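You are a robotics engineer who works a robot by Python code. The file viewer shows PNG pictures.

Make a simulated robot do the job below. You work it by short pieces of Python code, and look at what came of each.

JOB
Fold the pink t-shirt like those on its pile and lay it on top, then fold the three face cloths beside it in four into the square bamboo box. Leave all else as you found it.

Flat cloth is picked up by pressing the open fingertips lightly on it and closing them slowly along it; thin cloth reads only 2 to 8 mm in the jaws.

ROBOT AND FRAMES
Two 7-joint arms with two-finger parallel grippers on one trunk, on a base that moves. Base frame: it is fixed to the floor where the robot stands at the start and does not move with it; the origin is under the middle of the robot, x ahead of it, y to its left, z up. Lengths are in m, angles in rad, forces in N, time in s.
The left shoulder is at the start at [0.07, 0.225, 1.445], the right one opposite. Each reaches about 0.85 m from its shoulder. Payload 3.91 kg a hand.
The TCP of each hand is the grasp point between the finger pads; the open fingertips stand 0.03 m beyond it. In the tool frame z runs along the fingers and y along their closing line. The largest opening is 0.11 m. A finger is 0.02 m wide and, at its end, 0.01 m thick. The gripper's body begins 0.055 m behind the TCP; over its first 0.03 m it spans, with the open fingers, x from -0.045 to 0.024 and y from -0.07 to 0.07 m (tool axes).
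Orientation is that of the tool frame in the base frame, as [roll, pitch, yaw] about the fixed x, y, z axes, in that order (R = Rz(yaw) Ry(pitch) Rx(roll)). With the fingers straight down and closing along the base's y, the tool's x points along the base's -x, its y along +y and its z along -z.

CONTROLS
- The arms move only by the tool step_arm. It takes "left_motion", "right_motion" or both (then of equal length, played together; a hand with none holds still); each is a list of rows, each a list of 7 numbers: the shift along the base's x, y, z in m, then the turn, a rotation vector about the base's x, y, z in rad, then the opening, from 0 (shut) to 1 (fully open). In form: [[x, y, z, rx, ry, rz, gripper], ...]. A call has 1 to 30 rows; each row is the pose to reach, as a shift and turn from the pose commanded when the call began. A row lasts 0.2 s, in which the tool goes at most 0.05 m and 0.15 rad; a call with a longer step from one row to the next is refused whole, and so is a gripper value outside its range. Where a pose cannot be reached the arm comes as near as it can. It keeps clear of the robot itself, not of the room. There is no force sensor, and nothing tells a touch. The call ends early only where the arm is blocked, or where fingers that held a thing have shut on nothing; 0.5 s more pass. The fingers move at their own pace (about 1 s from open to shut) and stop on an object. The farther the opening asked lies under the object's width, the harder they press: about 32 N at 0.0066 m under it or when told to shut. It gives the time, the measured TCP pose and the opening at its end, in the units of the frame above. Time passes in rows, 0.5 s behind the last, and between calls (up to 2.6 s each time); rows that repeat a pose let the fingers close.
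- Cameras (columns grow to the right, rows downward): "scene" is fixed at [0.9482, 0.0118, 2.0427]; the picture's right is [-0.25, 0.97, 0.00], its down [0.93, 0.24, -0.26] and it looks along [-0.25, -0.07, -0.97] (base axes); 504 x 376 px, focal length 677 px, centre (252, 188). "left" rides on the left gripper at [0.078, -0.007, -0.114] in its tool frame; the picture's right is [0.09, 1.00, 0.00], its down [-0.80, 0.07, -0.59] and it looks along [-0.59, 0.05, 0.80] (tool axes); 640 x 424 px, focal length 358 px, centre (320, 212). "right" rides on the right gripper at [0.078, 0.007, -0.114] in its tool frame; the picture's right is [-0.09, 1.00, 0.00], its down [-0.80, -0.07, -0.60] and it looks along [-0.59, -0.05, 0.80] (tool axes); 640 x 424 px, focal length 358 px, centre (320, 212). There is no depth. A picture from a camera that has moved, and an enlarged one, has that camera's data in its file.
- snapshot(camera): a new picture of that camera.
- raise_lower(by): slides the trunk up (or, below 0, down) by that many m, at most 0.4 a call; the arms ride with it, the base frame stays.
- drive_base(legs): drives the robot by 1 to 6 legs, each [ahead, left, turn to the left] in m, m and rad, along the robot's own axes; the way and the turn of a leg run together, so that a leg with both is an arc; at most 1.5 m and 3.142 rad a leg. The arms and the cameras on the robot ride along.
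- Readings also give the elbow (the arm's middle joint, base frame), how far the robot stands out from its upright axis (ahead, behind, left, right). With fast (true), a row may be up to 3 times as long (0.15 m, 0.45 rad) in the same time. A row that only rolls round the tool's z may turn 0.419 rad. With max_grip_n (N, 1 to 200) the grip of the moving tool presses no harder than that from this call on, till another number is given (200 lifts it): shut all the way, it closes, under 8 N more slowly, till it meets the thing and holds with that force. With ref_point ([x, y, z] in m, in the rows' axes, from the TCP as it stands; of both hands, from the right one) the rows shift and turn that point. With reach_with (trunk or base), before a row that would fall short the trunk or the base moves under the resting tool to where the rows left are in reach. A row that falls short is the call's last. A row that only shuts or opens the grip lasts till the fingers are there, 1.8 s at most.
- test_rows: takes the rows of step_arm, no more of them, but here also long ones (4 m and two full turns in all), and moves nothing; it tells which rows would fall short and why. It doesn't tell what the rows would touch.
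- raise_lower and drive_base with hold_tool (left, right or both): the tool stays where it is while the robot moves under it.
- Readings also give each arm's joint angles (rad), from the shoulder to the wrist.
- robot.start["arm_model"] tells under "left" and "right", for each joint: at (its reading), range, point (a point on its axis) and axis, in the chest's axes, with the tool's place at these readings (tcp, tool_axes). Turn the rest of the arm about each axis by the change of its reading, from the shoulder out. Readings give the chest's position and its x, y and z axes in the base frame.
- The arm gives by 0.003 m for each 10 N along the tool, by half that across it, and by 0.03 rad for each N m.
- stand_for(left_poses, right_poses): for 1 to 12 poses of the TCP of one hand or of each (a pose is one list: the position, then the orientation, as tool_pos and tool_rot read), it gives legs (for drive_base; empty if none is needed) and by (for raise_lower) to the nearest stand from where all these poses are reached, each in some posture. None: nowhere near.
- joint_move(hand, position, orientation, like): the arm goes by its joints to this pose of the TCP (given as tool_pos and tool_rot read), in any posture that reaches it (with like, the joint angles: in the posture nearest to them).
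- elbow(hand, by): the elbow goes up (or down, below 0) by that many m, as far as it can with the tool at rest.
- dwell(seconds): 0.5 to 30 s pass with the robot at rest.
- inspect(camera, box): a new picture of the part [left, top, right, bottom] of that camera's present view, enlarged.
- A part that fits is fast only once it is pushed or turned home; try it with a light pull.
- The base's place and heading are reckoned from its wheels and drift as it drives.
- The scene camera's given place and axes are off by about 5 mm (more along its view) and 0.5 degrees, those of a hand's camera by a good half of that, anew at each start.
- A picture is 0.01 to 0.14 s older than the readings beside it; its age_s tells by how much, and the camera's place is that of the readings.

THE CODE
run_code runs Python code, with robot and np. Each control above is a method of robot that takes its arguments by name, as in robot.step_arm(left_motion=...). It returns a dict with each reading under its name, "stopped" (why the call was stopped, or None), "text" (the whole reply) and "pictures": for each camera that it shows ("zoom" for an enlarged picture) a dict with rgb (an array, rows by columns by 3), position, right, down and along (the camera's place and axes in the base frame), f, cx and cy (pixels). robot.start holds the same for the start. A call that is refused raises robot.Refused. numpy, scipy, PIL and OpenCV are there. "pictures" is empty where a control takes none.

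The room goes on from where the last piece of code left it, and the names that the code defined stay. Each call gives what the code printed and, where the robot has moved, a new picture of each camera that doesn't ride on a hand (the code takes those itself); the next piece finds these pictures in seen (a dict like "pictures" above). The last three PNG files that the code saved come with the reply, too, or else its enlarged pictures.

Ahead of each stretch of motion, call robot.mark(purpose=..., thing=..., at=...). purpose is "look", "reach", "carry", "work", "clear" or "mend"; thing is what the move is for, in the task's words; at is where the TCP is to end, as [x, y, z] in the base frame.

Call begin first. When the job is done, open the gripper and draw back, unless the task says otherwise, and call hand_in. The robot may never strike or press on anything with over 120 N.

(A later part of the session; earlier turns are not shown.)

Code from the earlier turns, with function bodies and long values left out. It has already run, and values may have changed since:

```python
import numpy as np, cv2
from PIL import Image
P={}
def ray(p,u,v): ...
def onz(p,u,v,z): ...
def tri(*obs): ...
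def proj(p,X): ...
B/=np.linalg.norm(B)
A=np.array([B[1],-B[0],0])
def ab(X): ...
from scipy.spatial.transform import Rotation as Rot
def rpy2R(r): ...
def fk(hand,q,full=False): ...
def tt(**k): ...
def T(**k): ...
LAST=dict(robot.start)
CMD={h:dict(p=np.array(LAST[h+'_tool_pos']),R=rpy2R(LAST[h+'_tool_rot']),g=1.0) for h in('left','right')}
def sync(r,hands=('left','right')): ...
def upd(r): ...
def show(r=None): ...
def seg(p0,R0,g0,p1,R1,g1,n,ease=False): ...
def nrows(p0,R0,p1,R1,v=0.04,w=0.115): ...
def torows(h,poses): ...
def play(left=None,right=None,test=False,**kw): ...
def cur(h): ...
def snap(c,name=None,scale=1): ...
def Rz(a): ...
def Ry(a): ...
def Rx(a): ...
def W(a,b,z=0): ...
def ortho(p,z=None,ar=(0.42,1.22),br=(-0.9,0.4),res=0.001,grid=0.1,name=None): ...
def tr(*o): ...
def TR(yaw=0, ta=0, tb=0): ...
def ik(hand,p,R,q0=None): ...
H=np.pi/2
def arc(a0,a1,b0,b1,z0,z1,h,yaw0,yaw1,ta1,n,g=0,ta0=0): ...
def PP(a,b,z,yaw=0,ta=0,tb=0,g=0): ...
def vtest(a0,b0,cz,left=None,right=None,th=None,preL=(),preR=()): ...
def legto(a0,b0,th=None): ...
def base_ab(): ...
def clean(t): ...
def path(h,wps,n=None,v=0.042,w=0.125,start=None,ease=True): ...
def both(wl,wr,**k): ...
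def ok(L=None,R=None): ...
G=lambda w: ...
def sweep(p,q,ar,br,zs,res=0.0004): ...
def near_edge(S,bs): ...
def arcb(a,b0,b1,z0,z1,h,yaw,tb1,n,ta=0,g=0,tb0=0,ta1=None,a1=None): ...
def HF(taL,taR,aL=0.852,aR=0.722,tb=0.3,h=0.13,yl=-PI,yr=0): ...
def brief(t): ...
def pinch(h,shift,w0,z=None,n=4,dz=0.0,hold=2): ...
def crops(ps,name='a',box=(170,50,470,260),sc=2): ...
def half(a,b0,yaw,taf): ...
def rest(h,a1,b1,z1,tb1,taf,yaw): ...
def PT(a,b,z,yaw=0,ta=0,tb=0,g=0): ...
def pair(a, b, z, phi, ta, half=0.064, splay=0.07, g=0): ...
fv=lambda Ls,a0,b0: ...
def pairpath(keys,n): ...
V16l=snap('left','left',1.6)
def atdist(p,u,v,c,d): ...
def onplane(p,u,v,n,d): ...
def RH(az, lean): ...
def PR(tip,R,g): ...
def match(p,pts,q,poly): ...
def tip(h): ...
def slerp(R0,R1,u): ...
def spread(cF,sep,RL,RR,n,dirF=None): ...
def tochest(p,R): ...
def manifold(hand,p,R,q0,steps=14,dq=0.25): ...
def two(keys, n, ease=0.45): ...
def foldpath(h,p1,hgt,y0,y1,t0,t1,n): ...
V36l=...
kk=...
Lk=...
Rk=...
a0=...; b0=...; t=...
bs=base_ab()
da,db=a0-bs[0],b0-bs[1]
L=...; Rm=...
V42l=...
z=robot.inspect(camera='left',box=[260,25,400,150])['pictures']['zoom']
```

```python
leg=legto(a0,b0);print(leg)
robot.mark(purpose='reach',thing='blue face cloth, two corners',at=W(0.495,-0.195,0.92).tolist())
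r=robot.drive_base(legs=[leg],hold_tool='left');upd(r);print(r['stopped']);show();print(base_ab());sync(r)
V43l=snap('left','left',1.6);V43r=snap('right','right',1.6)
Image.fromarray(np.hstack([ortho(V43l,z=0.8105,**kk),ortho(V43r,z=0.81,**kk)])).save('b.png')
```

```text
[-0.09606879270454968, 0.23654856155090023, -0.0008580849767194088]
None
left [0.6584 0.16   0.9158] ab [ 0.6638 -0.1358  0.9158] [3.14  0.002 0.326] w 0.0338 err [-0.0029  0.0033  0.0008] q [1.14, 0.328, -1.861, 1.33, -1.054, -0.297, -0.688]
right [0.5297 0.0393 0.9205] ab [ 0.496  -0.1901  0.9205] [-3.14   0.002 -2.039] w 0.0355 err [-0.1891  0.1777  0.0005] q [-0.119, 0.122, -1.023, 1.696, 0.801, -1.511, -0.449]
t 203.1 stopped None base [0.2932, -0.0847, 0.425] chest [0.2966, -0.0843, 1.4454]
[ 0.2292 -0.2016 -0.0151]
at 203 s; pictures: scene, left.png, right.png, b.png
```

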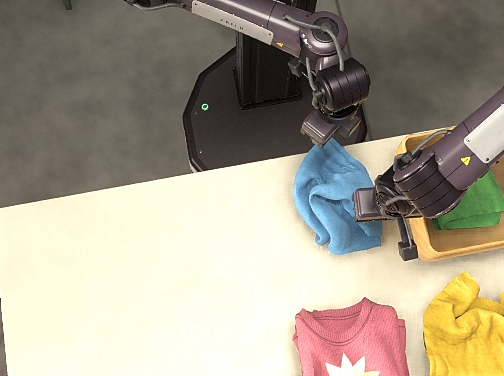

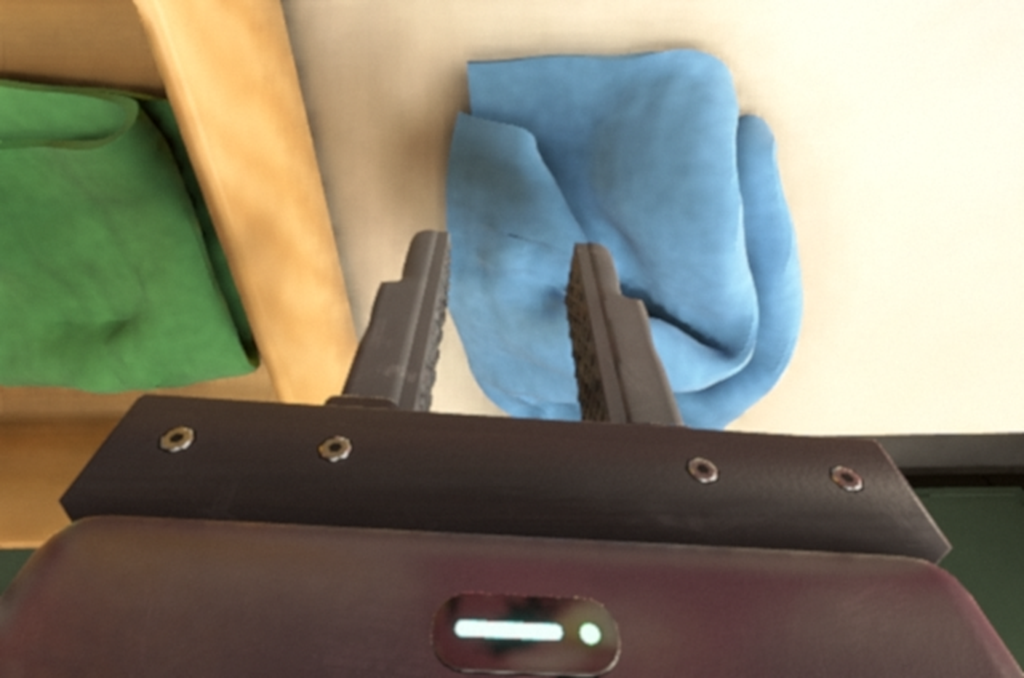

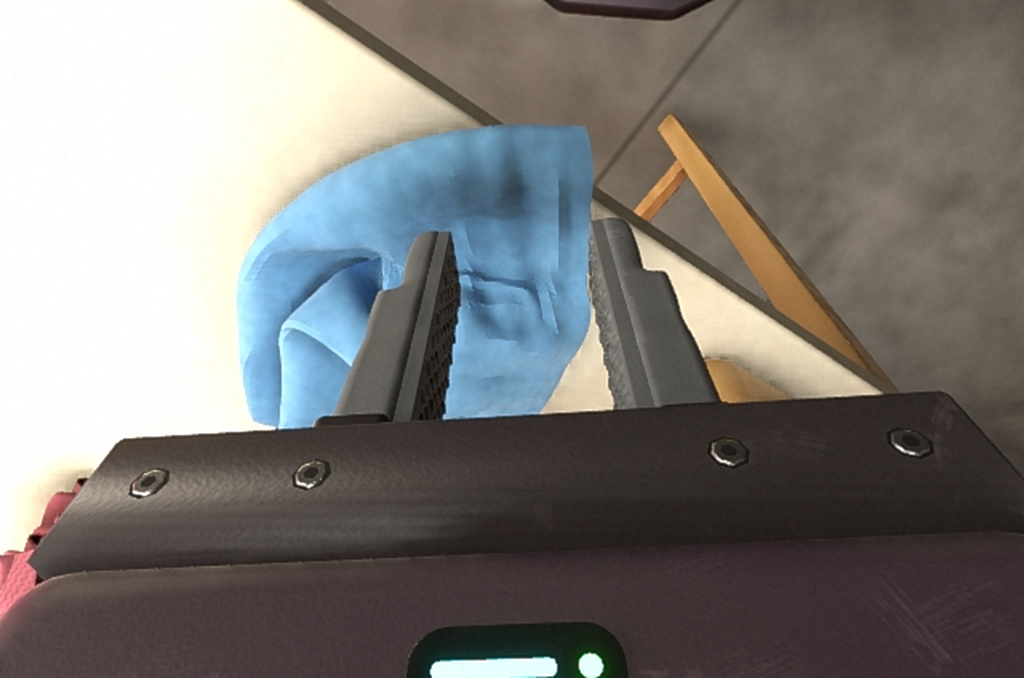

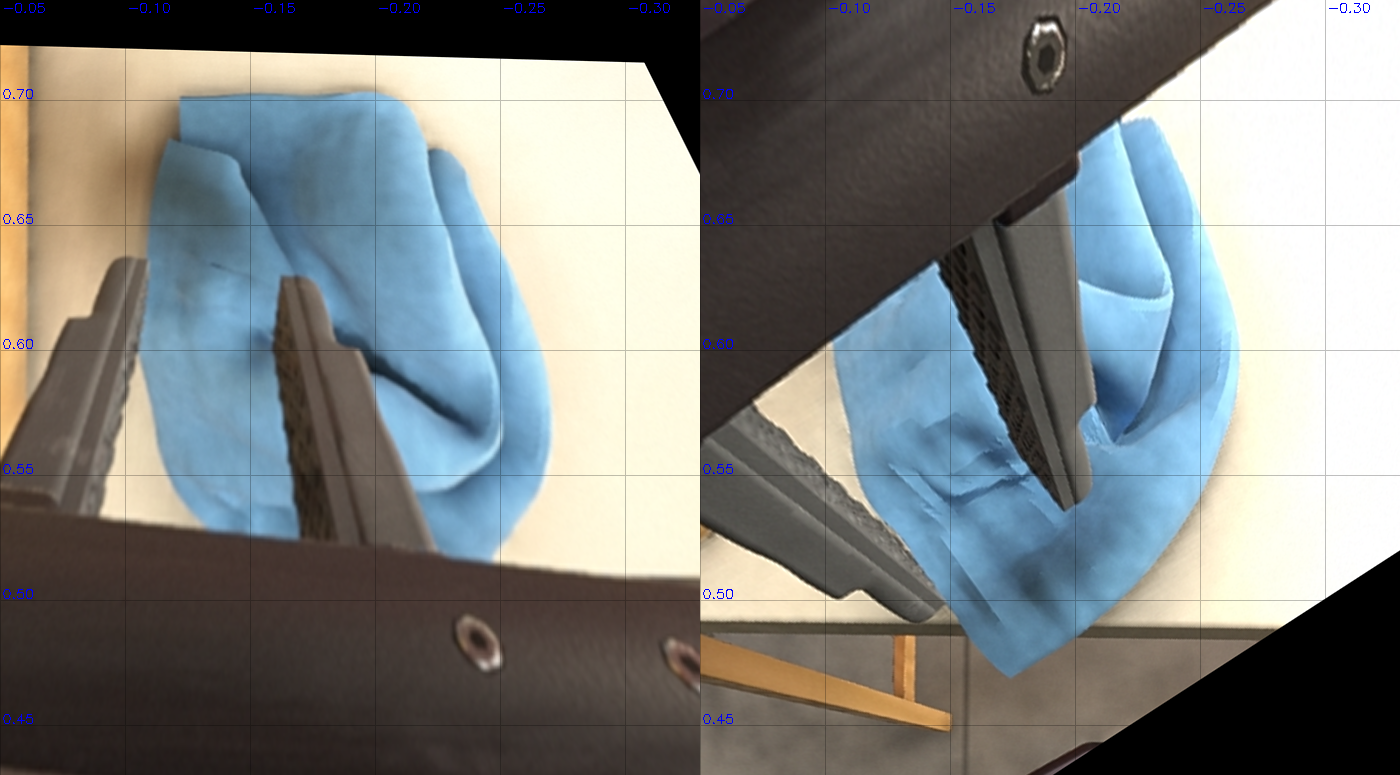

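```python
wl,wr=0.028,0.031
yl=-3.29
L,Rm=both([PT(0.669,-0.1275,0.84,yl,0,-0.13,G(wl)),PT(0.669,-0.1275,0.8092,yl,0,-0.13,G(wl))],[PT(0.4915,-0.179,0.835,0.66,0,0,G(wr)),PT(0.4915,-0.179,0.8018,0.66,0,0,G(wr))],v=0.024)
if ok(L,Rm):
    r=play(L,Rm);show();a1=snap('left');a2=snap('right')
    crops([a1,a2])
```

```text
left [0.6567 0.174  0.8392] ab [ 0.6682 -0.1224  0.8392] [ 3.012 -0.019  0.293] w 0.0279 err [-0.0012  0.0008  0.0003] q [1.002, 0.326, -1.909, 1.11, -0.773, -0.175, -0.944]
right [0.5208 0.0488 0.8351] ab [ 0.492  -0.1777  0.8351] [-3.135 -0.002 -2.04 ] w 0.0318 err [-0.0001  0.0013  0.0033] q [-0.211, -0.059, -0.822, 1.381, 0.618, -1.218, -0.454]
t 205.8 stopped None base [0.2934, -0.0848, 0.425] chest [0.2955, -0.0843, 1.4454]
at 206 s; pictures: scene, a.png
```

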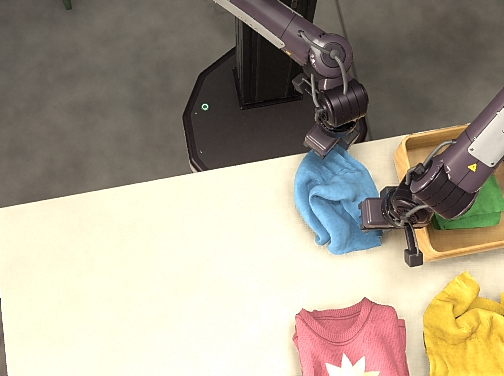

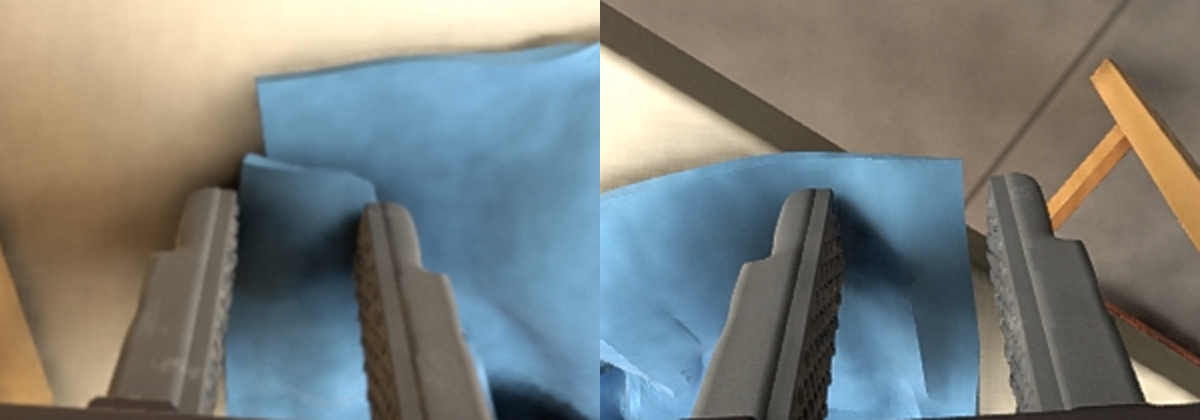

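```python
z=robot.inspect(camera='right',box=[270,100,400,200])['pictures']['zoom'];Image.fromarray(z['rgb']).save('z.png')
Image.fromarray(P['left']['rgb'][140:270,160:350]).resize((1140,780),Image.LANCZOS).save('y.png')
Image.fromarray(P['right']['rgb'][0:210,500:640]).resize((700,1050),Image.LANCZOS).save('x.png')
```

```text
at 206 s; pictures: z.png, y.png, x.png
```

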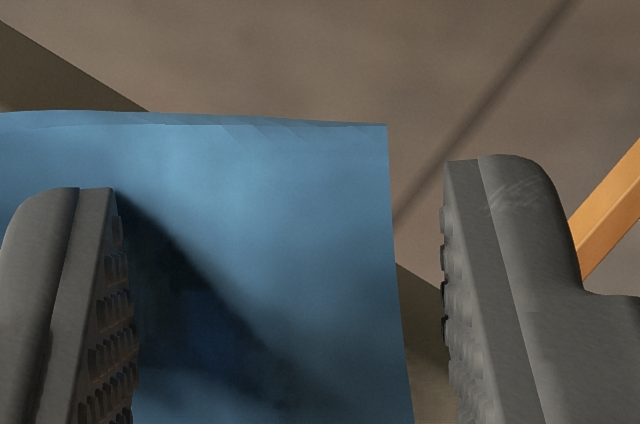

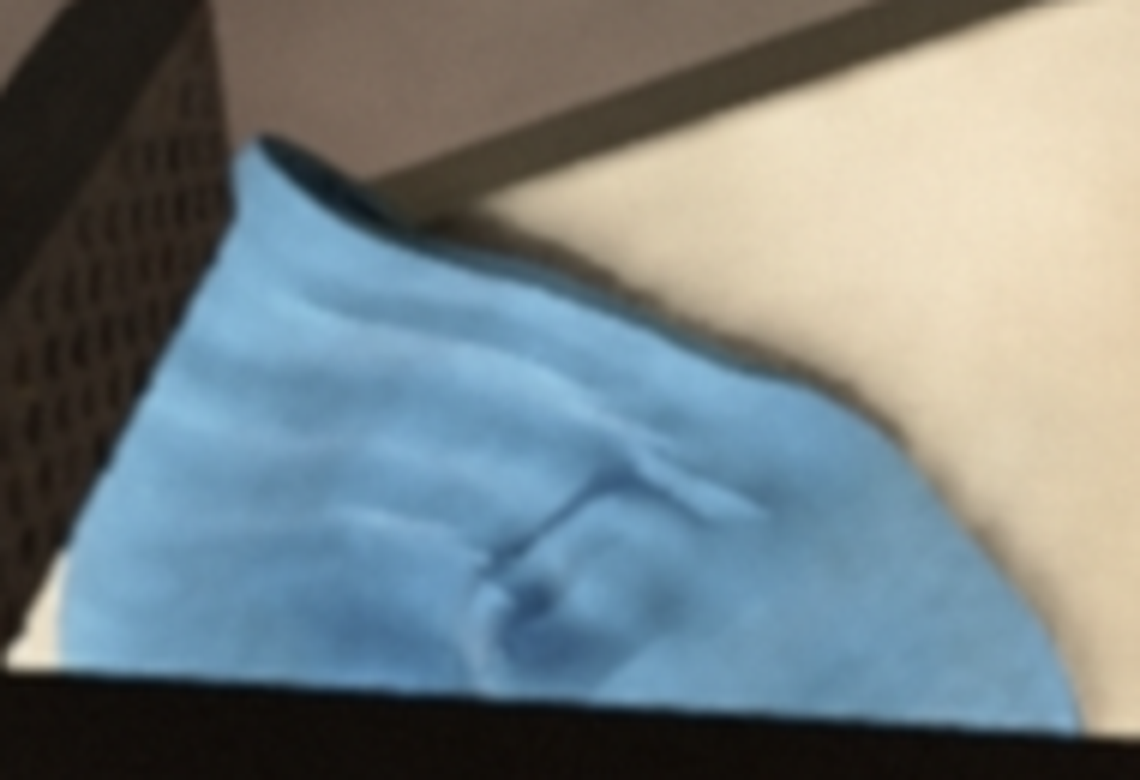

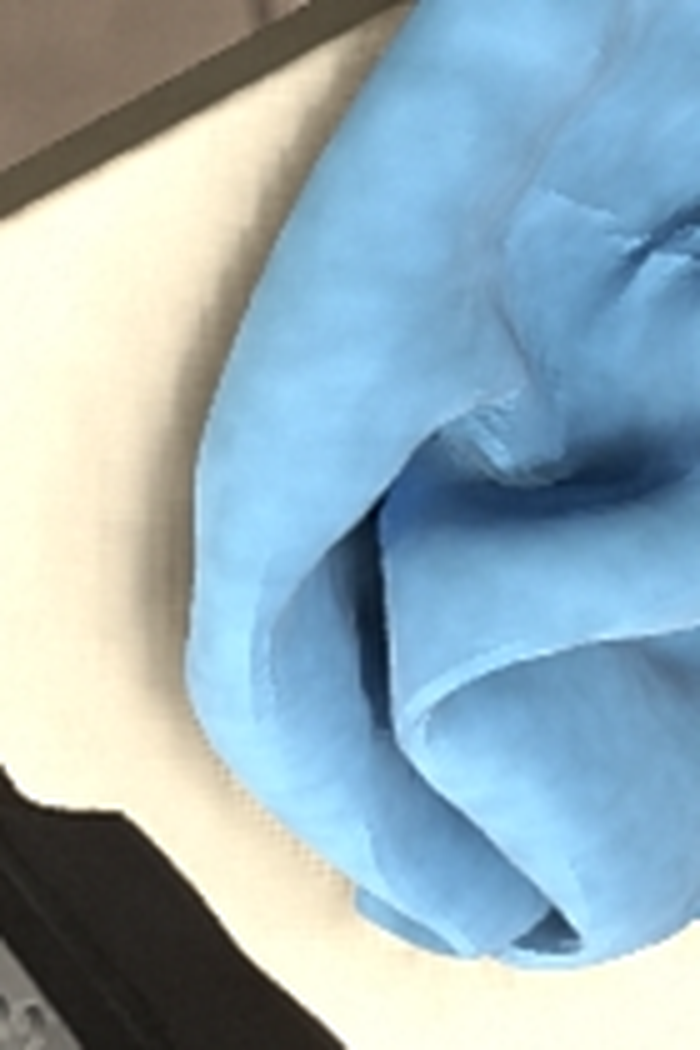

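```python
Lp=pinch('left',-B*0.007,wl,None,3)
Rm=path('right',[PT(0.488,-0.185,0.86,0.66,0,0,G(wr)),PT(0.48,-0.33,0.95,0.66,0.2,0.15,G(0.035))],n=len(Lp)+2)
if ok(Lp,Rm):
    robot.mark(purpose='work',thing='blue face cloth, corner',at=Lp[-1][0].tolist())
    r=play(Lp,Rm);show();b1=snap('left');b2=snap('right');crops([b1,b2],box=(120,0,520,260),sc=1.5)
```

```text
left [0.66   0.1676 0.8391] ab [ 0.6685 -0.1296  0.8391] [ 3.009 -0.021  0.293] w 0.0048 err [-0.0009  0.0007  0.0002] q [0.998, 0.311, -1.906, 1.1, -0.771, -0.175, -0.941]
right [ 0.5714 -0.1007  0.9797] ab [ 0.474  -0.3346  0.9797] [-3.135  0.248 -2.026] w 0.0348 err [-0.     -0.0001  0.0006] q [-0.834, -0.028, -0.297, 2.26, 0.34, -1.21, -0.862]
t 208.0 stopped None base [0.2934, -0.0848, 0.425] chest [0.296, -0.0851, 1.4458]
at 208 s; pictures: scene, a.png
```

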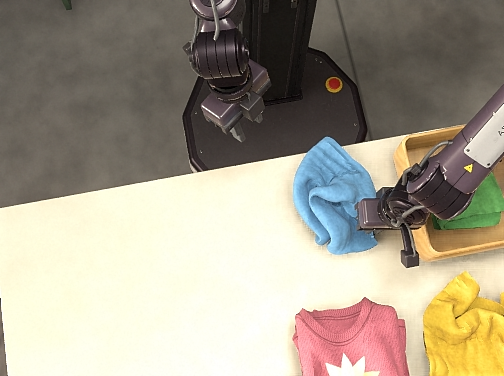

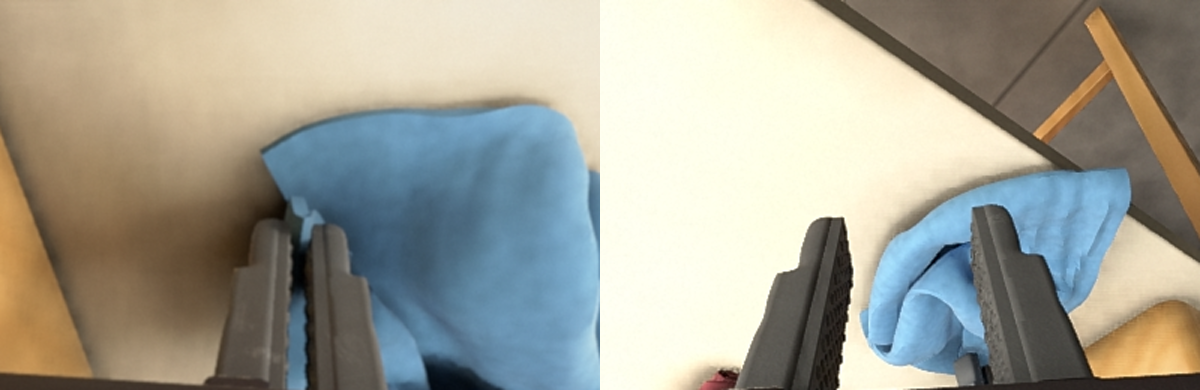

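```python
Lw=[PT(0.66,-0.145,0.90,-3.1,0,-0.08),PT(0.655,-0.17,1.05,-2.4,0.05,0),PT(0.67,-0.19,1.20,-H,0.12,0)]
for az,lean,tp in[(0.8,1.1,(0.52,-0.345,0.99)),(0.7,1.05,(0.53,-0.33,0.99)),(1.0,1.1,(0.55,-0.37,0.99))]:
    L,Rm=both(Lw,[PR(W(*tp),RH(az,lean),G(0.035))],v=0.036)
    t=brief(play(L,Rm,test=True));print(t)
    if t=='OK':
        robot.mark(purpose='carry',thing='blue face cloth',at=L[-1][0].tolist())
        r=play(L,Rm);show()
        V44l=snap('left','left',1.6);V44r=snap('right','right',1.6);S44=snap('scene')
        zs=robot.inspect(camera='scene',box=[270,170,430,300])['pictures']['zoom'];Image.fromarray(zs['rgb']).save('z.png')
        break
```

```text
OK
left [0.6828 0.113  1.23  ] ab [ 0.6659 -0.1887  1.23  ] [ 3.021 -0.003  2.012] w 0.0042 err [-0.001   0.001   0.0002] q [2.018, 0.281, -1.899, 1.871, -1.26, 0.229, 1.587]
right [ 0.6077 -0.1148  1.0034] ab [ 0.5009 -0.3628  1.0034] [ 3.141  1.099 -1.899] w 0.0348 err [-0.0011  0.0011 -0.0002] q [-0.799, -0.066, 0.421, 2.016, -1.143, -0.11, -0.202]
t 212.9 stopped None base [0.2934, -0.0849, 0.425] chest [0.2962, -0.0858, 1.4453]
at 215 s; pictures: scene, left.png, right.png, z.png
```

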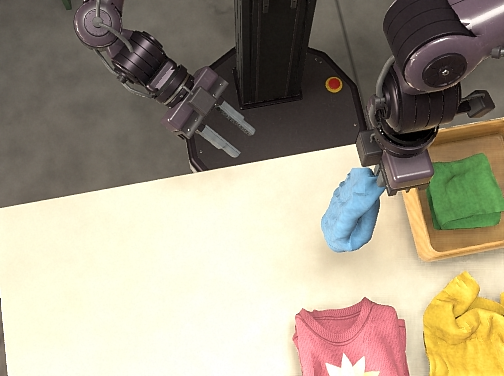

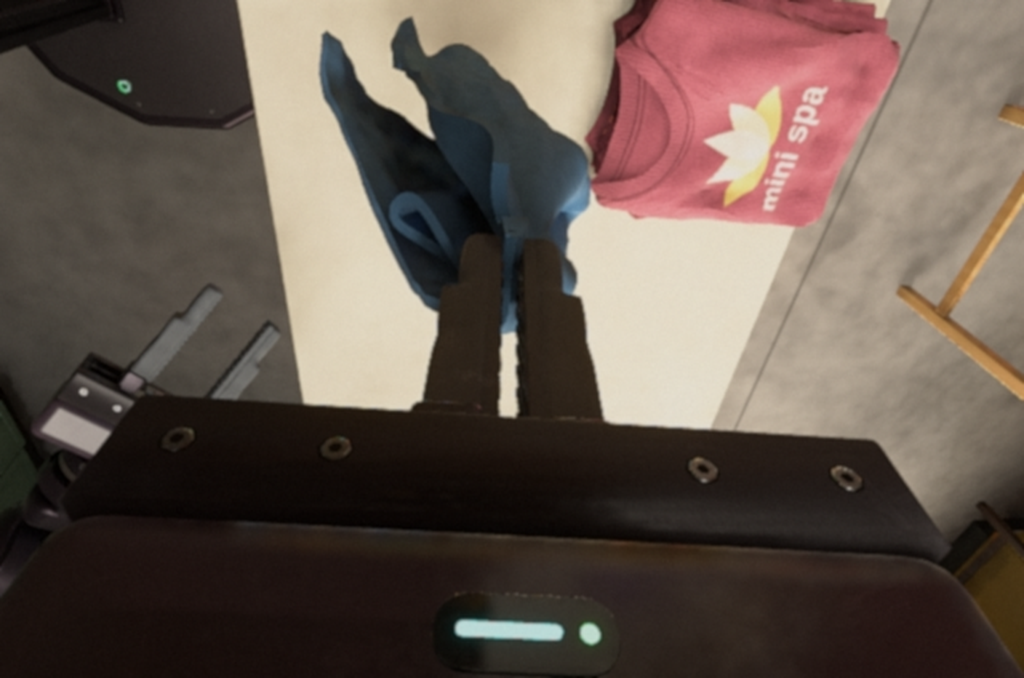

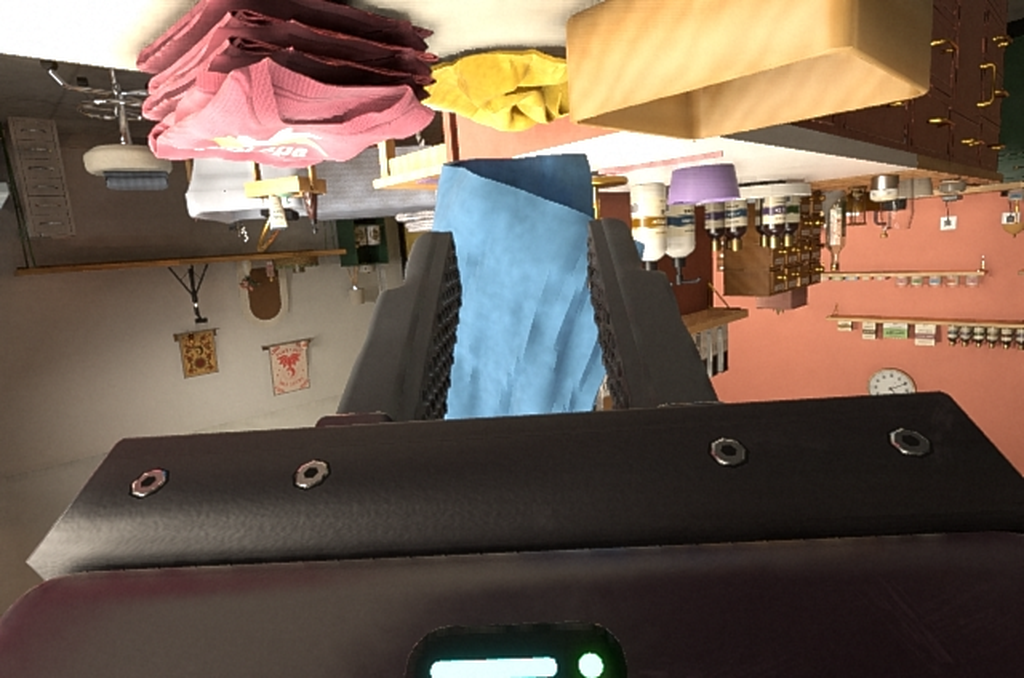

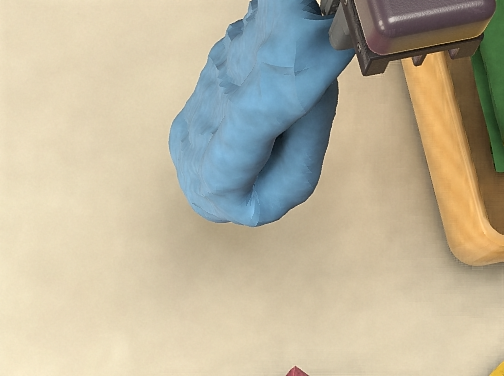

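```python
zl=robot.inspect(camera='left',box=[180,0,400,215])['pictures']['zoom'];Image.fromarray(zl['rgb']).resize((1280,848),Image.LANCZOS).save('z.png')
zr=robot.inspect(camera='right',box=[240,80,420,270])['pictures']['zoom'];Image.fromarray(zr['rgb']).resize((1280,848),Image.LANCZOS).save('y.png')
zs=robot.inspect(camera='scene',box=[310,155,420,260])['pictures']['zoom'];Image.fromarray(zs['rgb']).resize((1008,752),Image.LANCZOS).save('x.png')
tr((V44l,410/1.6,18/1.6),(V44r,586/1.6,154/1.6));tr((V44l,326/1.6,33/1.6),(V44r,595/1.6,219/1.6));tr((V44l,326/1.6,33/1.6),(V44r,586/1.6,154/1.6));print(ab(tip('left')))
```

```text
[ 0.6346 -0.1658  0.9339] [0.0015 0.0015]
[ 0.6007 -0.18    0.975 ] [0.013 0.013]
[ 0.5967 -0.187   0.9396] [0.0148 0.0148]
[ 0.67 -0.19  1.2 ]
at 220 s; pictures: z.png, y.png, x.png
```

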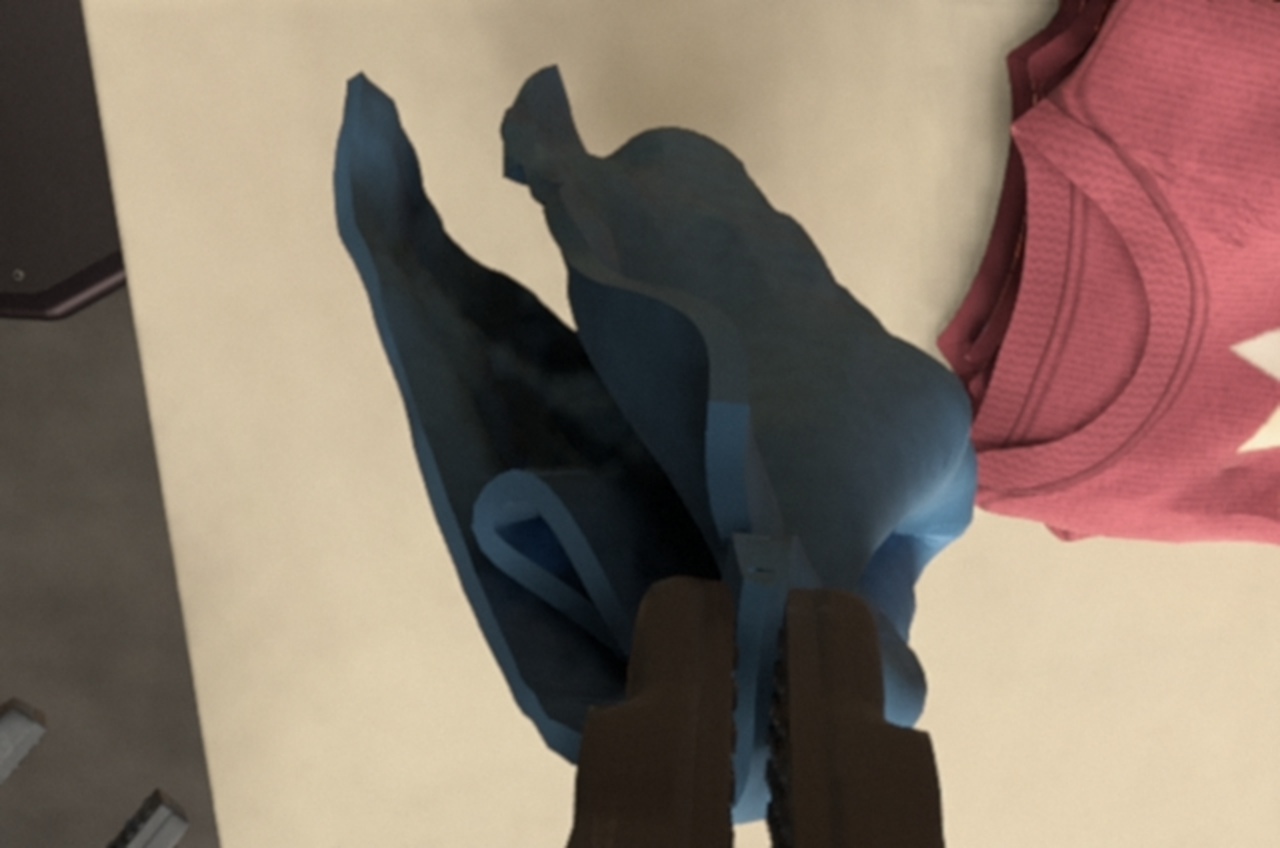

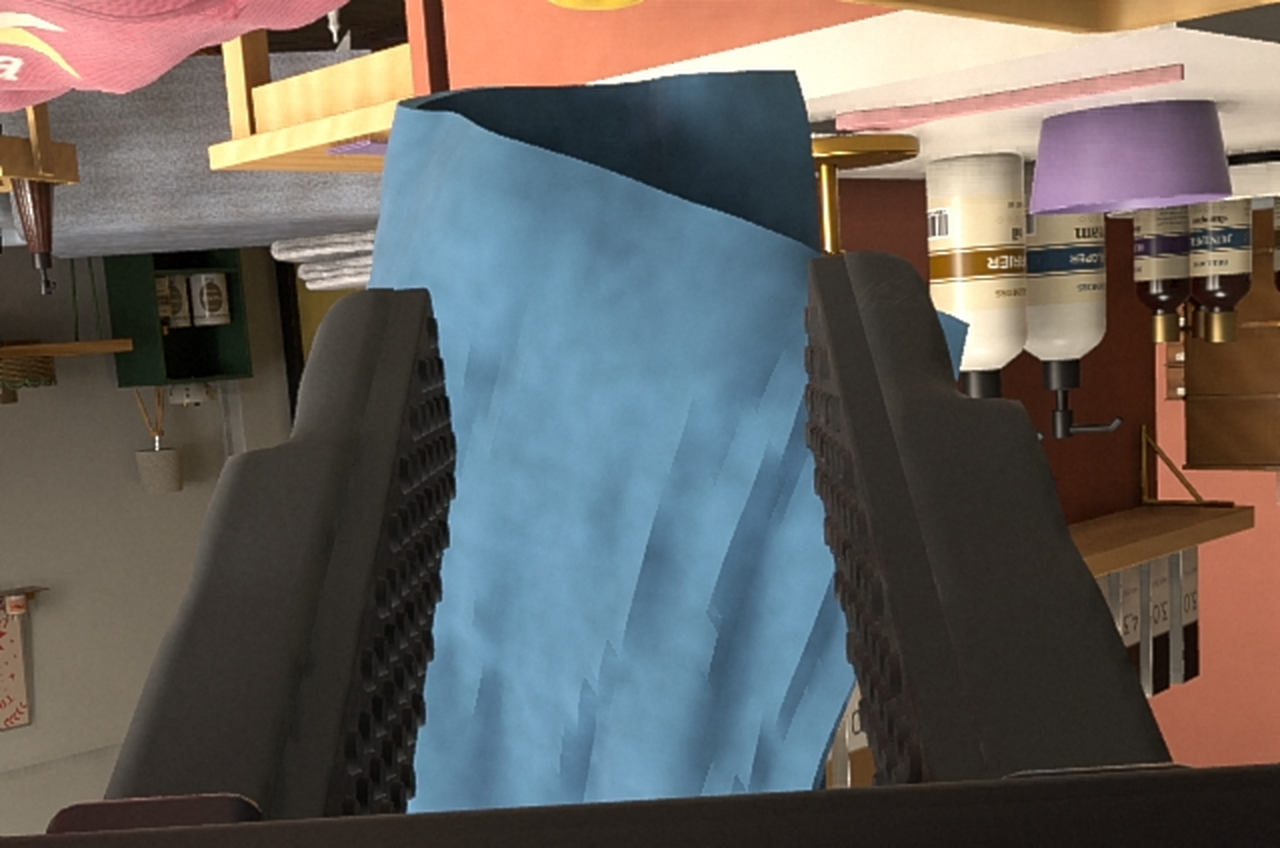

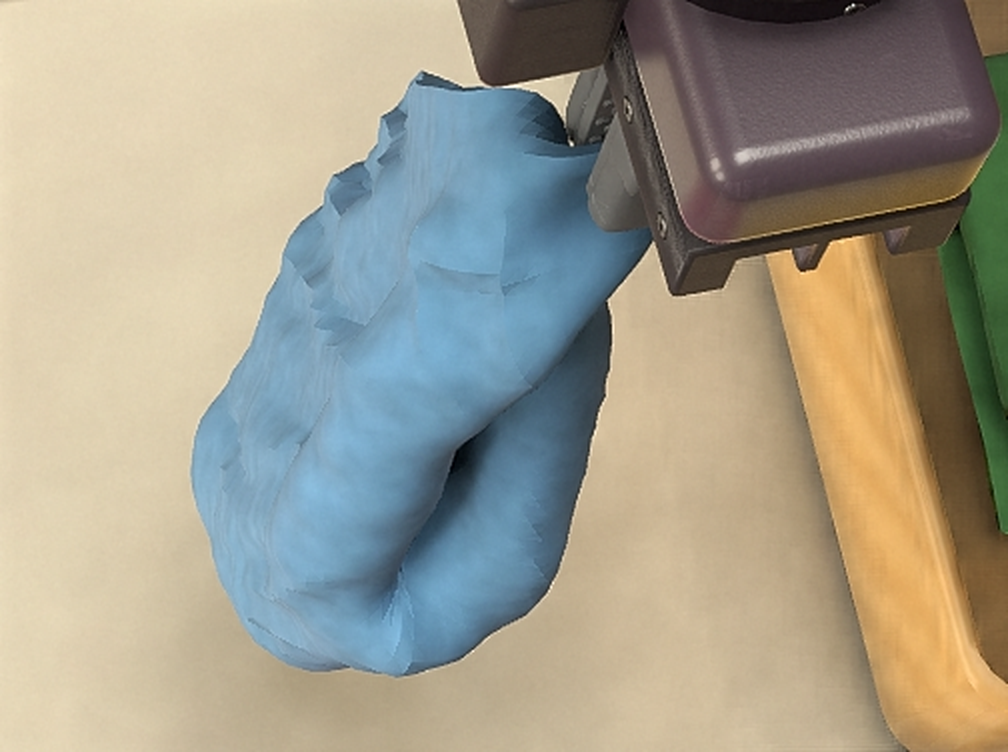

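```python
Kb=tr((zl,360/2,75/2),(zr,968/2,322/2))
leg=legto(0.32,-0.46);print(leg)
robot.mark(purpose='carry',thing='blue face cloth',at=W(0.76,-0.45,1.23).tolist())
r=robot.drive_base(legs=[leg]);upd(r);sync(r);show();print(base_ab())
for yl_,tb_ in[(-0.1,0.18),(-0.25,0.15),(-0.4,0.1)]:
    L,Rm=both([PT(0.765,-0.45,1.21,yl_,0.1,tb_)],[PR(W(0.61,-0.56,0.99),RH(0.4,1.1),G(0.035))],w=0.11)
    t=brief(play(L,Rm,test=True));print(yl_,t)
    if t=='OK':
        robot.mark(purpose='reach',thing='blue face cloth, free corner',at=Rm[-1][0].tolist())
        r=play(L,Rm);show()
        V45l=snap('left','left',1.6);V45r=snap('right','right',1.6);S45=snap('scene')
        break
```

```text
[ 0.6007 -0.1639  0.9911] [0.0059 0.0059]
[0.09268972303085604, -0.25749150965791895, 0.015141915023280605]
left [ 0.8742 -0.0754  1.2303] ab [ 0.7588 -0.4407  1.2303] [3.019 0.    2.025] w 0.0042 err [0. 0. 0.] q [2.018, 0.284, -1.899, 1.874, -1.26, 0.227, 1.588]
right [ 0.802  -0.3046  1.0042] ab [ 0.5958 -0.6173  1.0042] [-3.136  1.098 -1.885] w 0.0348 err [0. 0. 0.] q [-0.801, -0.068, 0.421, 2.016, -1.143, -0.11, -0.202]
t 222.2 stopped None base [0.4922, -0.2838, 0.437] chest [0.4899, -0.2782, 1.4453]
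[ 0.3244 -0.4665 -0.0031]
-0.1 OK
left [ 0.8874 -0.0898  1.2394] ab [ 0.7646 -0.4593  1.2394] [ 2.951  0.075 -2.8  ] w 0.004 err [ 0.004  -0.0025  0.    ] q [2.016, 0.082, -1.883, 1.688, -1.44, 0.314, 3.016]
right [ 0.7758 -0.2694  1.0031] ab [ 0.5871 -0.5743  1.0031] [ 3.128  1.098 -2.316] w 0.0348 err [ 0.0032 -0.0028 -0.0005] q [-0.756, 0.737, -0.747, 2.105, 0.572, -0.023, 0.175]
t 228.1 stopped None base [0.4926, -0.2843, 0.437] chest [0.4948, -0.2813, 1.4455]
at 230 s; pictures: scene, left.png, right.png
```

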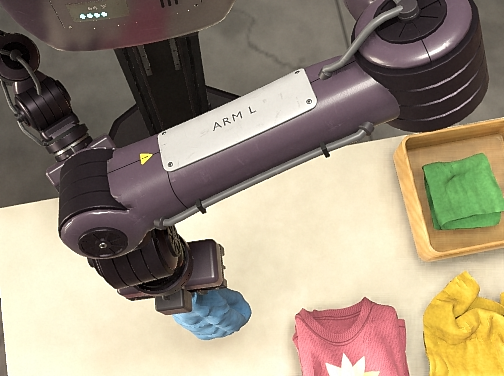

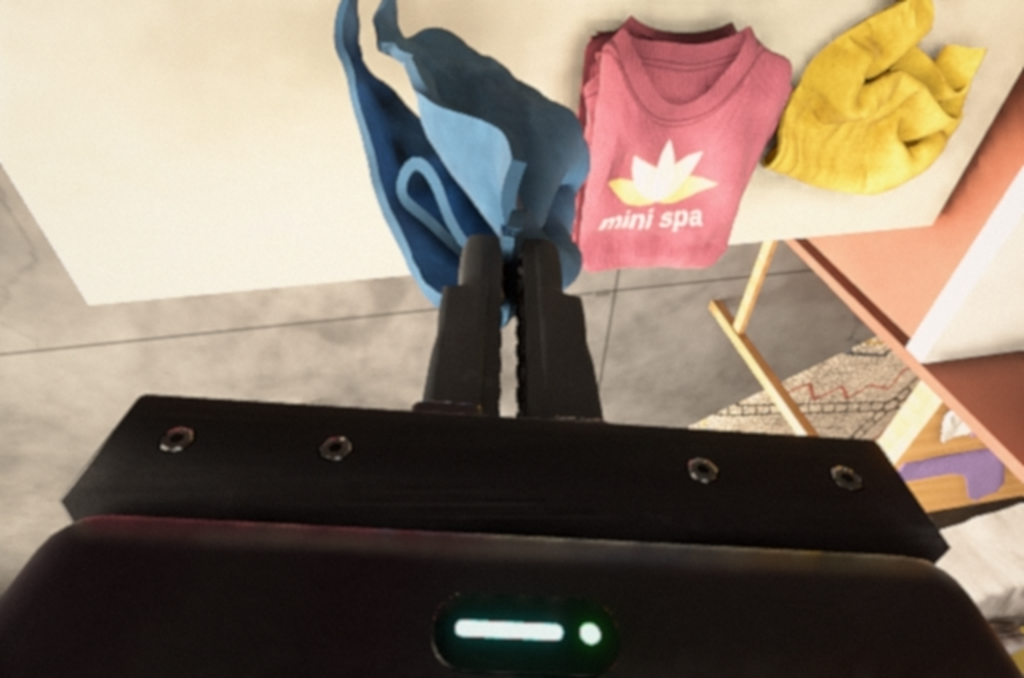

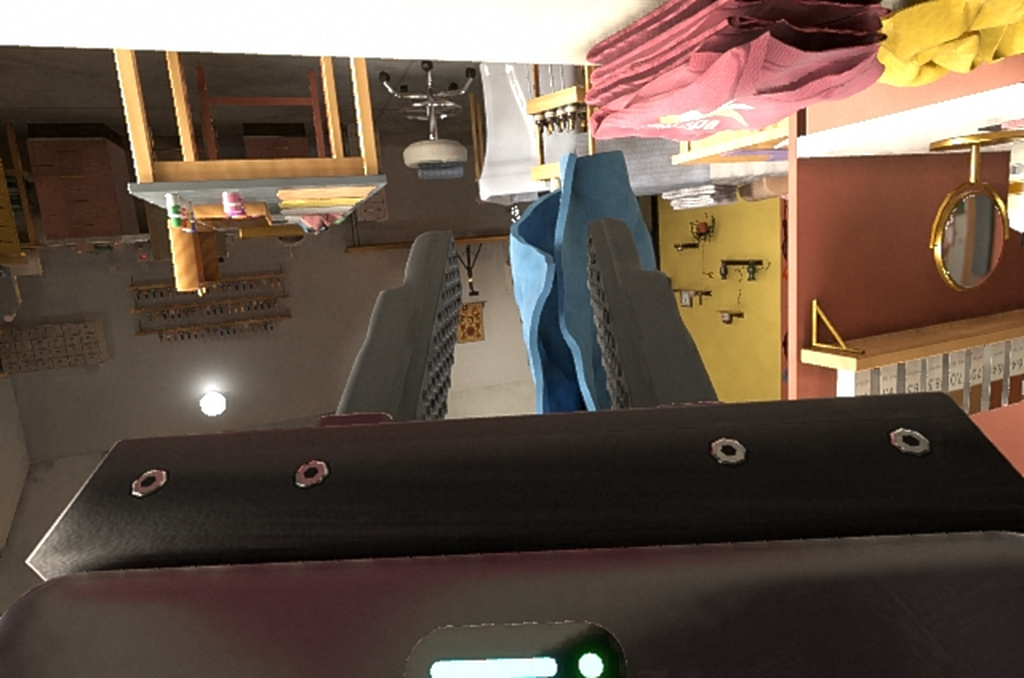

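```python
sync(LAST)
for aa in(0.70,0.715,0.73): print(ab(onplane(V45r,551/1.6,258/1.6,A,aa)),ab(onplane(V45r,570/1.6,154/1.6,A,aa)))
match(V45l,[(343/1.6,5/1.6),(337/1.6,40/1.6),(352/1.6,90/1.6)],V45r,np.array([(551,258),(547,290),(535,320),(531,350),(538,412)])/1.6)
match(V45l,[(385/1.6,5/1.6),(379/1.6,30/1.6)],V45r,np.array([(570,154),(563,200),(560,260),(562,320),(585,380),(590,410)])/1.6)
```

```text
[ 0.7    -0.5116  0.9937] [ 0.7    -0.4984  0.948 ]
[ 0.715  -0.5048  0.9942] [ 0.715  -0.4908  0.9456]
[ 0.73   -0.498   0.9946] [ 0.73   -0.4832  0.9433]
[ 0.7396 -0.5044  1.0243] 0.0 [336. 197.]
[ 0.7451 -0.5067  1.0621] 0.0 [334. 239.]
[ 0.7589 -0.5015  1.084 ] 0.0009 [336. 258.]
[ 0.7343 -0.4843  1.053 ] 0.0 [362. 227.]
[ 0.7489 -0.4874  1.0301] 0.0017 [351. 200.]
at 230 s; pictures: none, as the robot has not moved
```

```python
done=False
for bstart in(-0.58,-0.55,-0.52):
    Lw=[PT(0.75,-0.48,1.18,-1.2,0.1,0.05),PT(0.72,bstart+0.02,1.13,-2.5,0.05,-0.05),PT(0.70,bstart,1.08,-3.2,0,-0.1),PT(0.69,bstart+0.025,1.03,-3.25,0,-0.15),PT(0.68,bstart+0.10,0.955,-3.25,0,-0.25),PT(0.675,bstart+0.19,0.875,-3.25,0,-0.35),PT(0.67,bstart+0.265,0.828,-3.25,0,-0.4)]
    L=path('left',Lw,v=0.034,w=0.128)
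    Rm=path('right',[PT(0.58,-0.66,0.98,1.0,0.45,0.3,G(0.035)),PT(0.62,-0.74,0.95,H,0.05,0.1,G(0.035))],n=13)
    t=brief(play(L,Rm,test=True));print(bstart,len(L),t)
    if t=='OK':
        robot.mark(purpose='work',thing='blue face cloth, lay it down',at=L[-1][0].tolist())
        r=play(L,Rm);show()
        V46l=snap('left','left',1.6);V46r=snap('right','right',1.6);S46=snap('scene','scene',2)
        break
```

```text
-0.58 36 L:22, 23, 24, 25, 26, 27, 28 joint 5, 7 at its end  0.019
-0.55 36 L:22, 23, 24, 25, 26, 27, 28 joint 5, 7 at its end  0.019
-0.52 36 L:22, 23, 24, 25, 26, 27, 28 joint 5, 7 at its end  0.019
at 234 s; pictures: scene
```

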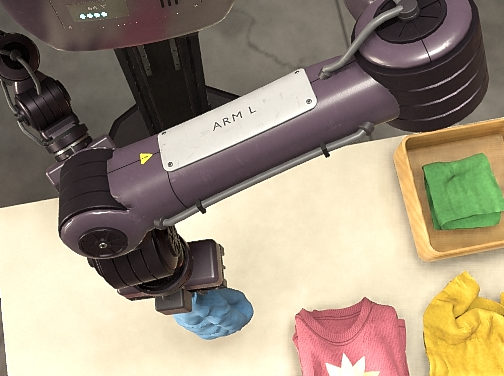

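```python
def trace(hand,poses,every=3):
    q=np.array(LAST[hand+'_joint angles'],float)
    for i,(p,R,g) in enumerate(poses):
        pc,Rc=tochest(p,R)
        def res(q): pp,RR=fk(hand,q);return np.r_[(pp-pc),Rot.from_matrix(RR@Rc.T).as_rotvec()*0.3]
        for _ in range(6):
            r0=res(q);J=np.array([(res(q+1e-5*np.eye(7)[j])-r0)/1e-5 for j in range(7)]).T
            q=q-J.T@np.linalg.solve(J@J.T+1e-6*np.eye(6),r0)
        if i%every==0 or i==len(poses)-1: print(i,ab(p).round(2),q.round(2))
trace('left',L)
print(play(L[:30],None,test=True))
```

```text
0 [ 0.76 -0.46  1.24] [ 2.02  0.08 -1.9   1.68 -1.42  0.31  2.92]
3 [ 0.76 -0.47  1.23] [ 2.02  0.09 -1.91  1.72 -1.35  0.3   2.66]
6 [ 0.75 -0.48  1.22] [ 2.03  0.09 -1.94  1.76 -1.27  0.29  2.35]
9 [ 0.75 -0.48  1.21] [ 2.04  0.1  -1.98  1.79 -1.18  0.29  2.01]
12 [ 0.74 -0.49  1.2 ] [ 2.05  0.09 -2.02  1.83 -1.08  0.27  1.64]
15 [ 0.73 -0.49  1.18] [ 2.07  0.08 -2.08  1.86 -0.98  0.26  1.26]
18 [ 0.72 -0.5   1.16] [ 2.07  0.04 -2.15  1.87 -0.87  0.27  0.87]
21 [ 0.71 -0.51  1.13] [ 2.05 -0.02 -2.21  1.86 -0.75  0.25  0.49]
24 [ 0.69 -0.5   1.07] [ 1.96 -0.04 -2.35  1.86 -0.58  0.13  0.18]
27 [ 0.68 -0.43  1.  ] [ 1.8   0.13 -2.59  1.91 -0.34 -0.07 -0.07]
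30 [ 0.68 -0.36  0.93] [ 1.64  0.29 -2.78  1.81 -0.08 -0.09 -0.34]
33 [ 0.67 -0.29  0.88] [ 1.5   0.41 -2.9   1.65  0.13  0.   -0.52]
35 [ 0.67 -0.24  0.86] [ 1.41  0.47 -2.94  1.53  0.23  0.09 -0.59]
left hand would fall short: row 26, 27, 28, 29, 30 (row 26: joint 5, 7 at its end (1 is at the shoulder); short by 0.019 m and 3.264 rad; another posture of the arm reaches the last pose; with reach_with the robot looks for a place from which the rows are in reach)
at 234 s; pictures: scene
```

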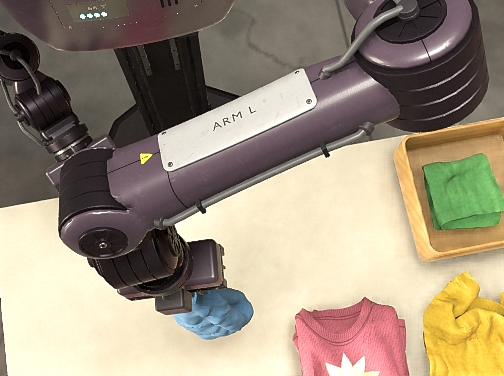

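```python
def torows(h,poses):
    c=CMD[h];out=[];prev=np.zeros(3)
    for p,R,g in poses:
        rv=Rot.from_matrix(R@c['R'].T).as_rotvec();n=np.linalg.norm(rv)
        if n>1e-6:
            alt=rv*(1-2*np.pi/n)
            if np.linalg.norm(alt-prev)<np.linalg.norm(rv-prev): rv=alt
        prev=rv;out.append([*map(float,p-c['p']),*map(float,rv),float(np.clip(g,0,1))])
    return out
for bstart in(-0.60,-0.57,-0.54):
    Lw=[PT(0.75,-0.48,1.18,-1.2,0.1,0.05),PT(0.72,bstart+0.02,1.13,-2.5,0.05,-0.05),PT(0.70,bstart,1.08,-3.2,0,-0.1),PT(0.69,bstart+0.025,1.03,-3.25,0,-0.15),PT(0.68,bstart+0.10,0.955,-3.25,0,-0.25),PT(0.675,bstart+0.19,0.875,-3.25,0,-0.35),PT(0.67,bstart+0.265,0.828,-3.25,0,-0.4)]
    L=path('left',Lw,v=0.036,w=0.132)
    t=brief(play(L,Rm,test=True));print(bstart,len(L),t)
    if t=='OK':
        robot.mark(purpose='work',thing='blue face cloth, lay it down',at=L[-1][0].tolist())
        r=play(L,Rm);show()
        V46l=snap('left','left',1.6);V46r=snap('right','right',1.6);S46=snap('scene','scene',2)
        break
```

```text
-0.6 36 OK
left [ 0.7433 -0.0067  0.8555] ab [ 0.6696 -0.3228  0.8555] [ 2.752 -0.037  0.335] w 0.0037 err [-0.0006  0.0003 -0.0001] q [1.079, 0.714, -2.176, 1.56, -0.351, -0.07, -0.953]
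right [ 0.8755 -0.4082  0.9798] ab [ 0.6181 -0.7423  0.9798] [-3.091  0.103 -1.119] w 0.0348 err [-0.0006  0.0005 -0.    ] q [-0.12, 1.159, -0.468, 2.072, -1.126, -0.569, 0.393]
t 243.5 stopped None base [0.4926, -0.2843, 0.437] chest [0.4945, -0.2811, 1.4457]
at 244 s; pictures: scene, left.png, right.png, scene.png
```

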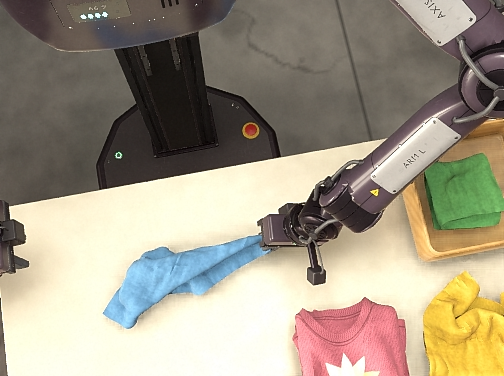

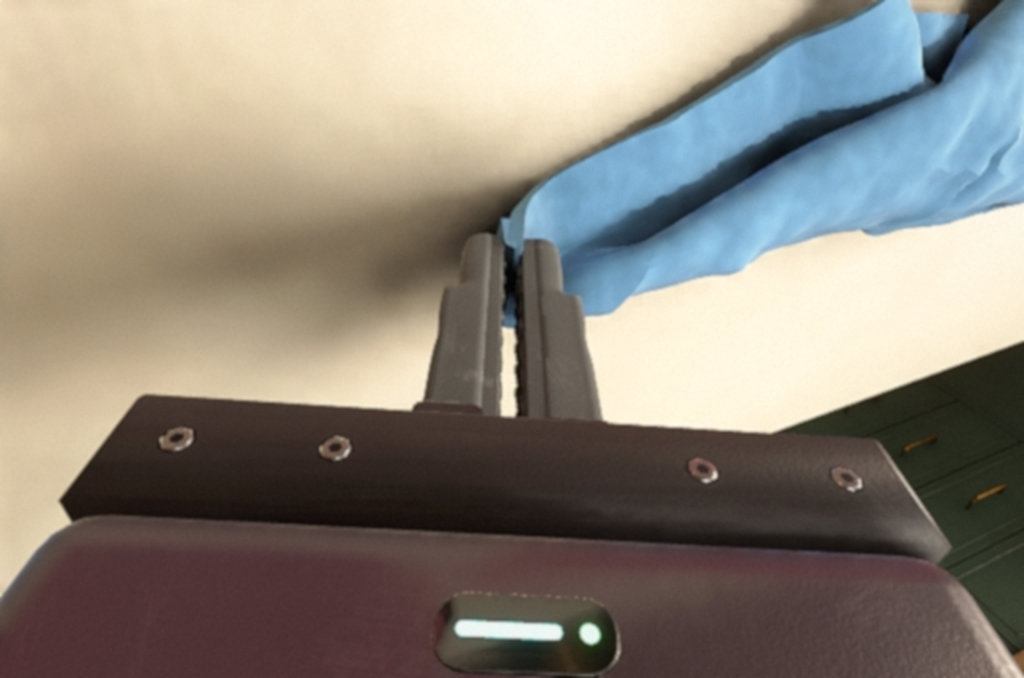

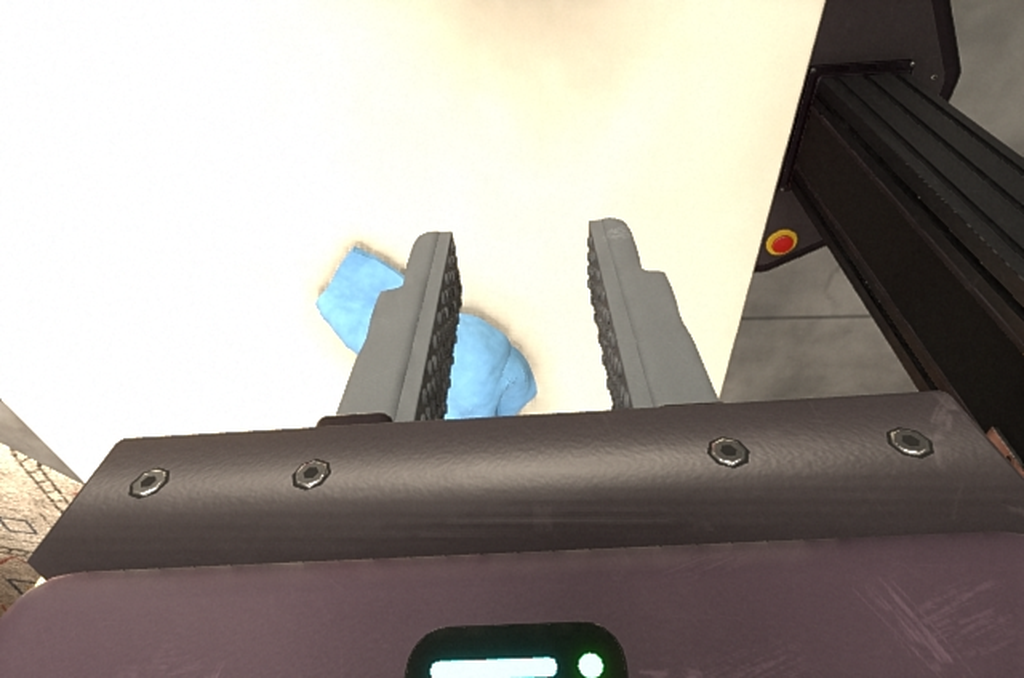

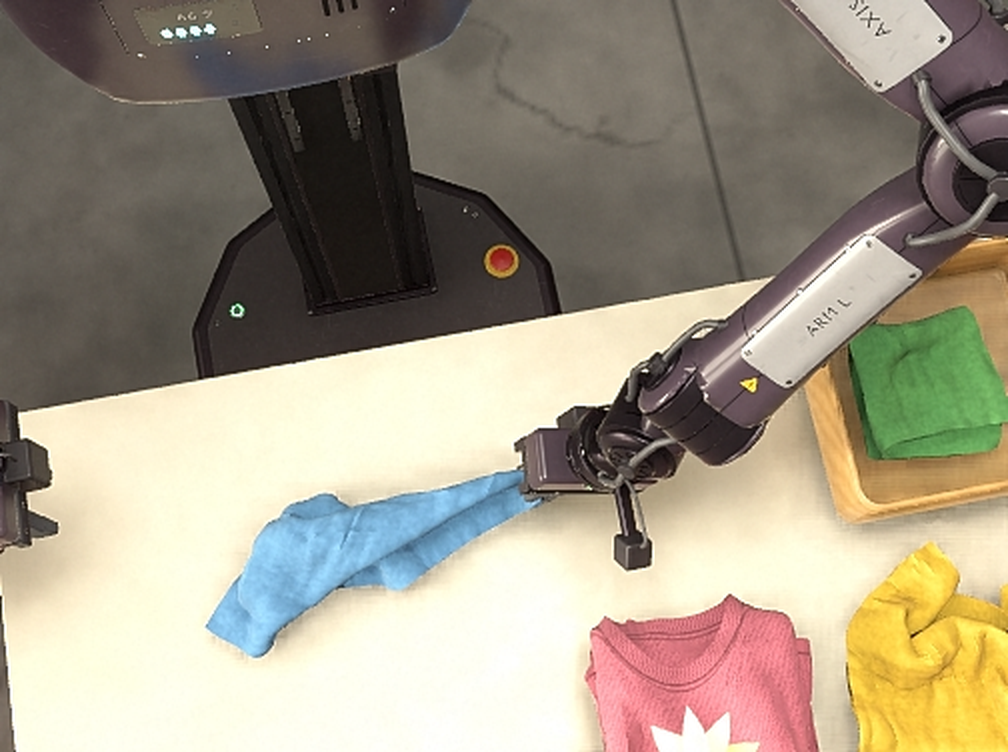

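```python
zs=robot.inspect(camera='scene',box=[95,215,285,340])['pictures']['zoom']
k=dict(ar=(0.58,0.80),br=(-0.68,-0.28),grid=0.05,res=0.0003)
ortho(zs,z=0.81,name='a',**k)
zl=robot.inspect(camera='left',box=[420,0,640,146])['pictures']['zoom'];Image.fromarray(zl['rgb']).resize((1280,848),Image.LANCZOS).save('z.png')
zr=robot.inspect(camera='right',box=[180,140,350,270])['pictures']['zoom'];Image.fromarray(zr['rgb']).save('y.png')
```

```text
at 244 s; pictures: a.png, z.png, y.png
```

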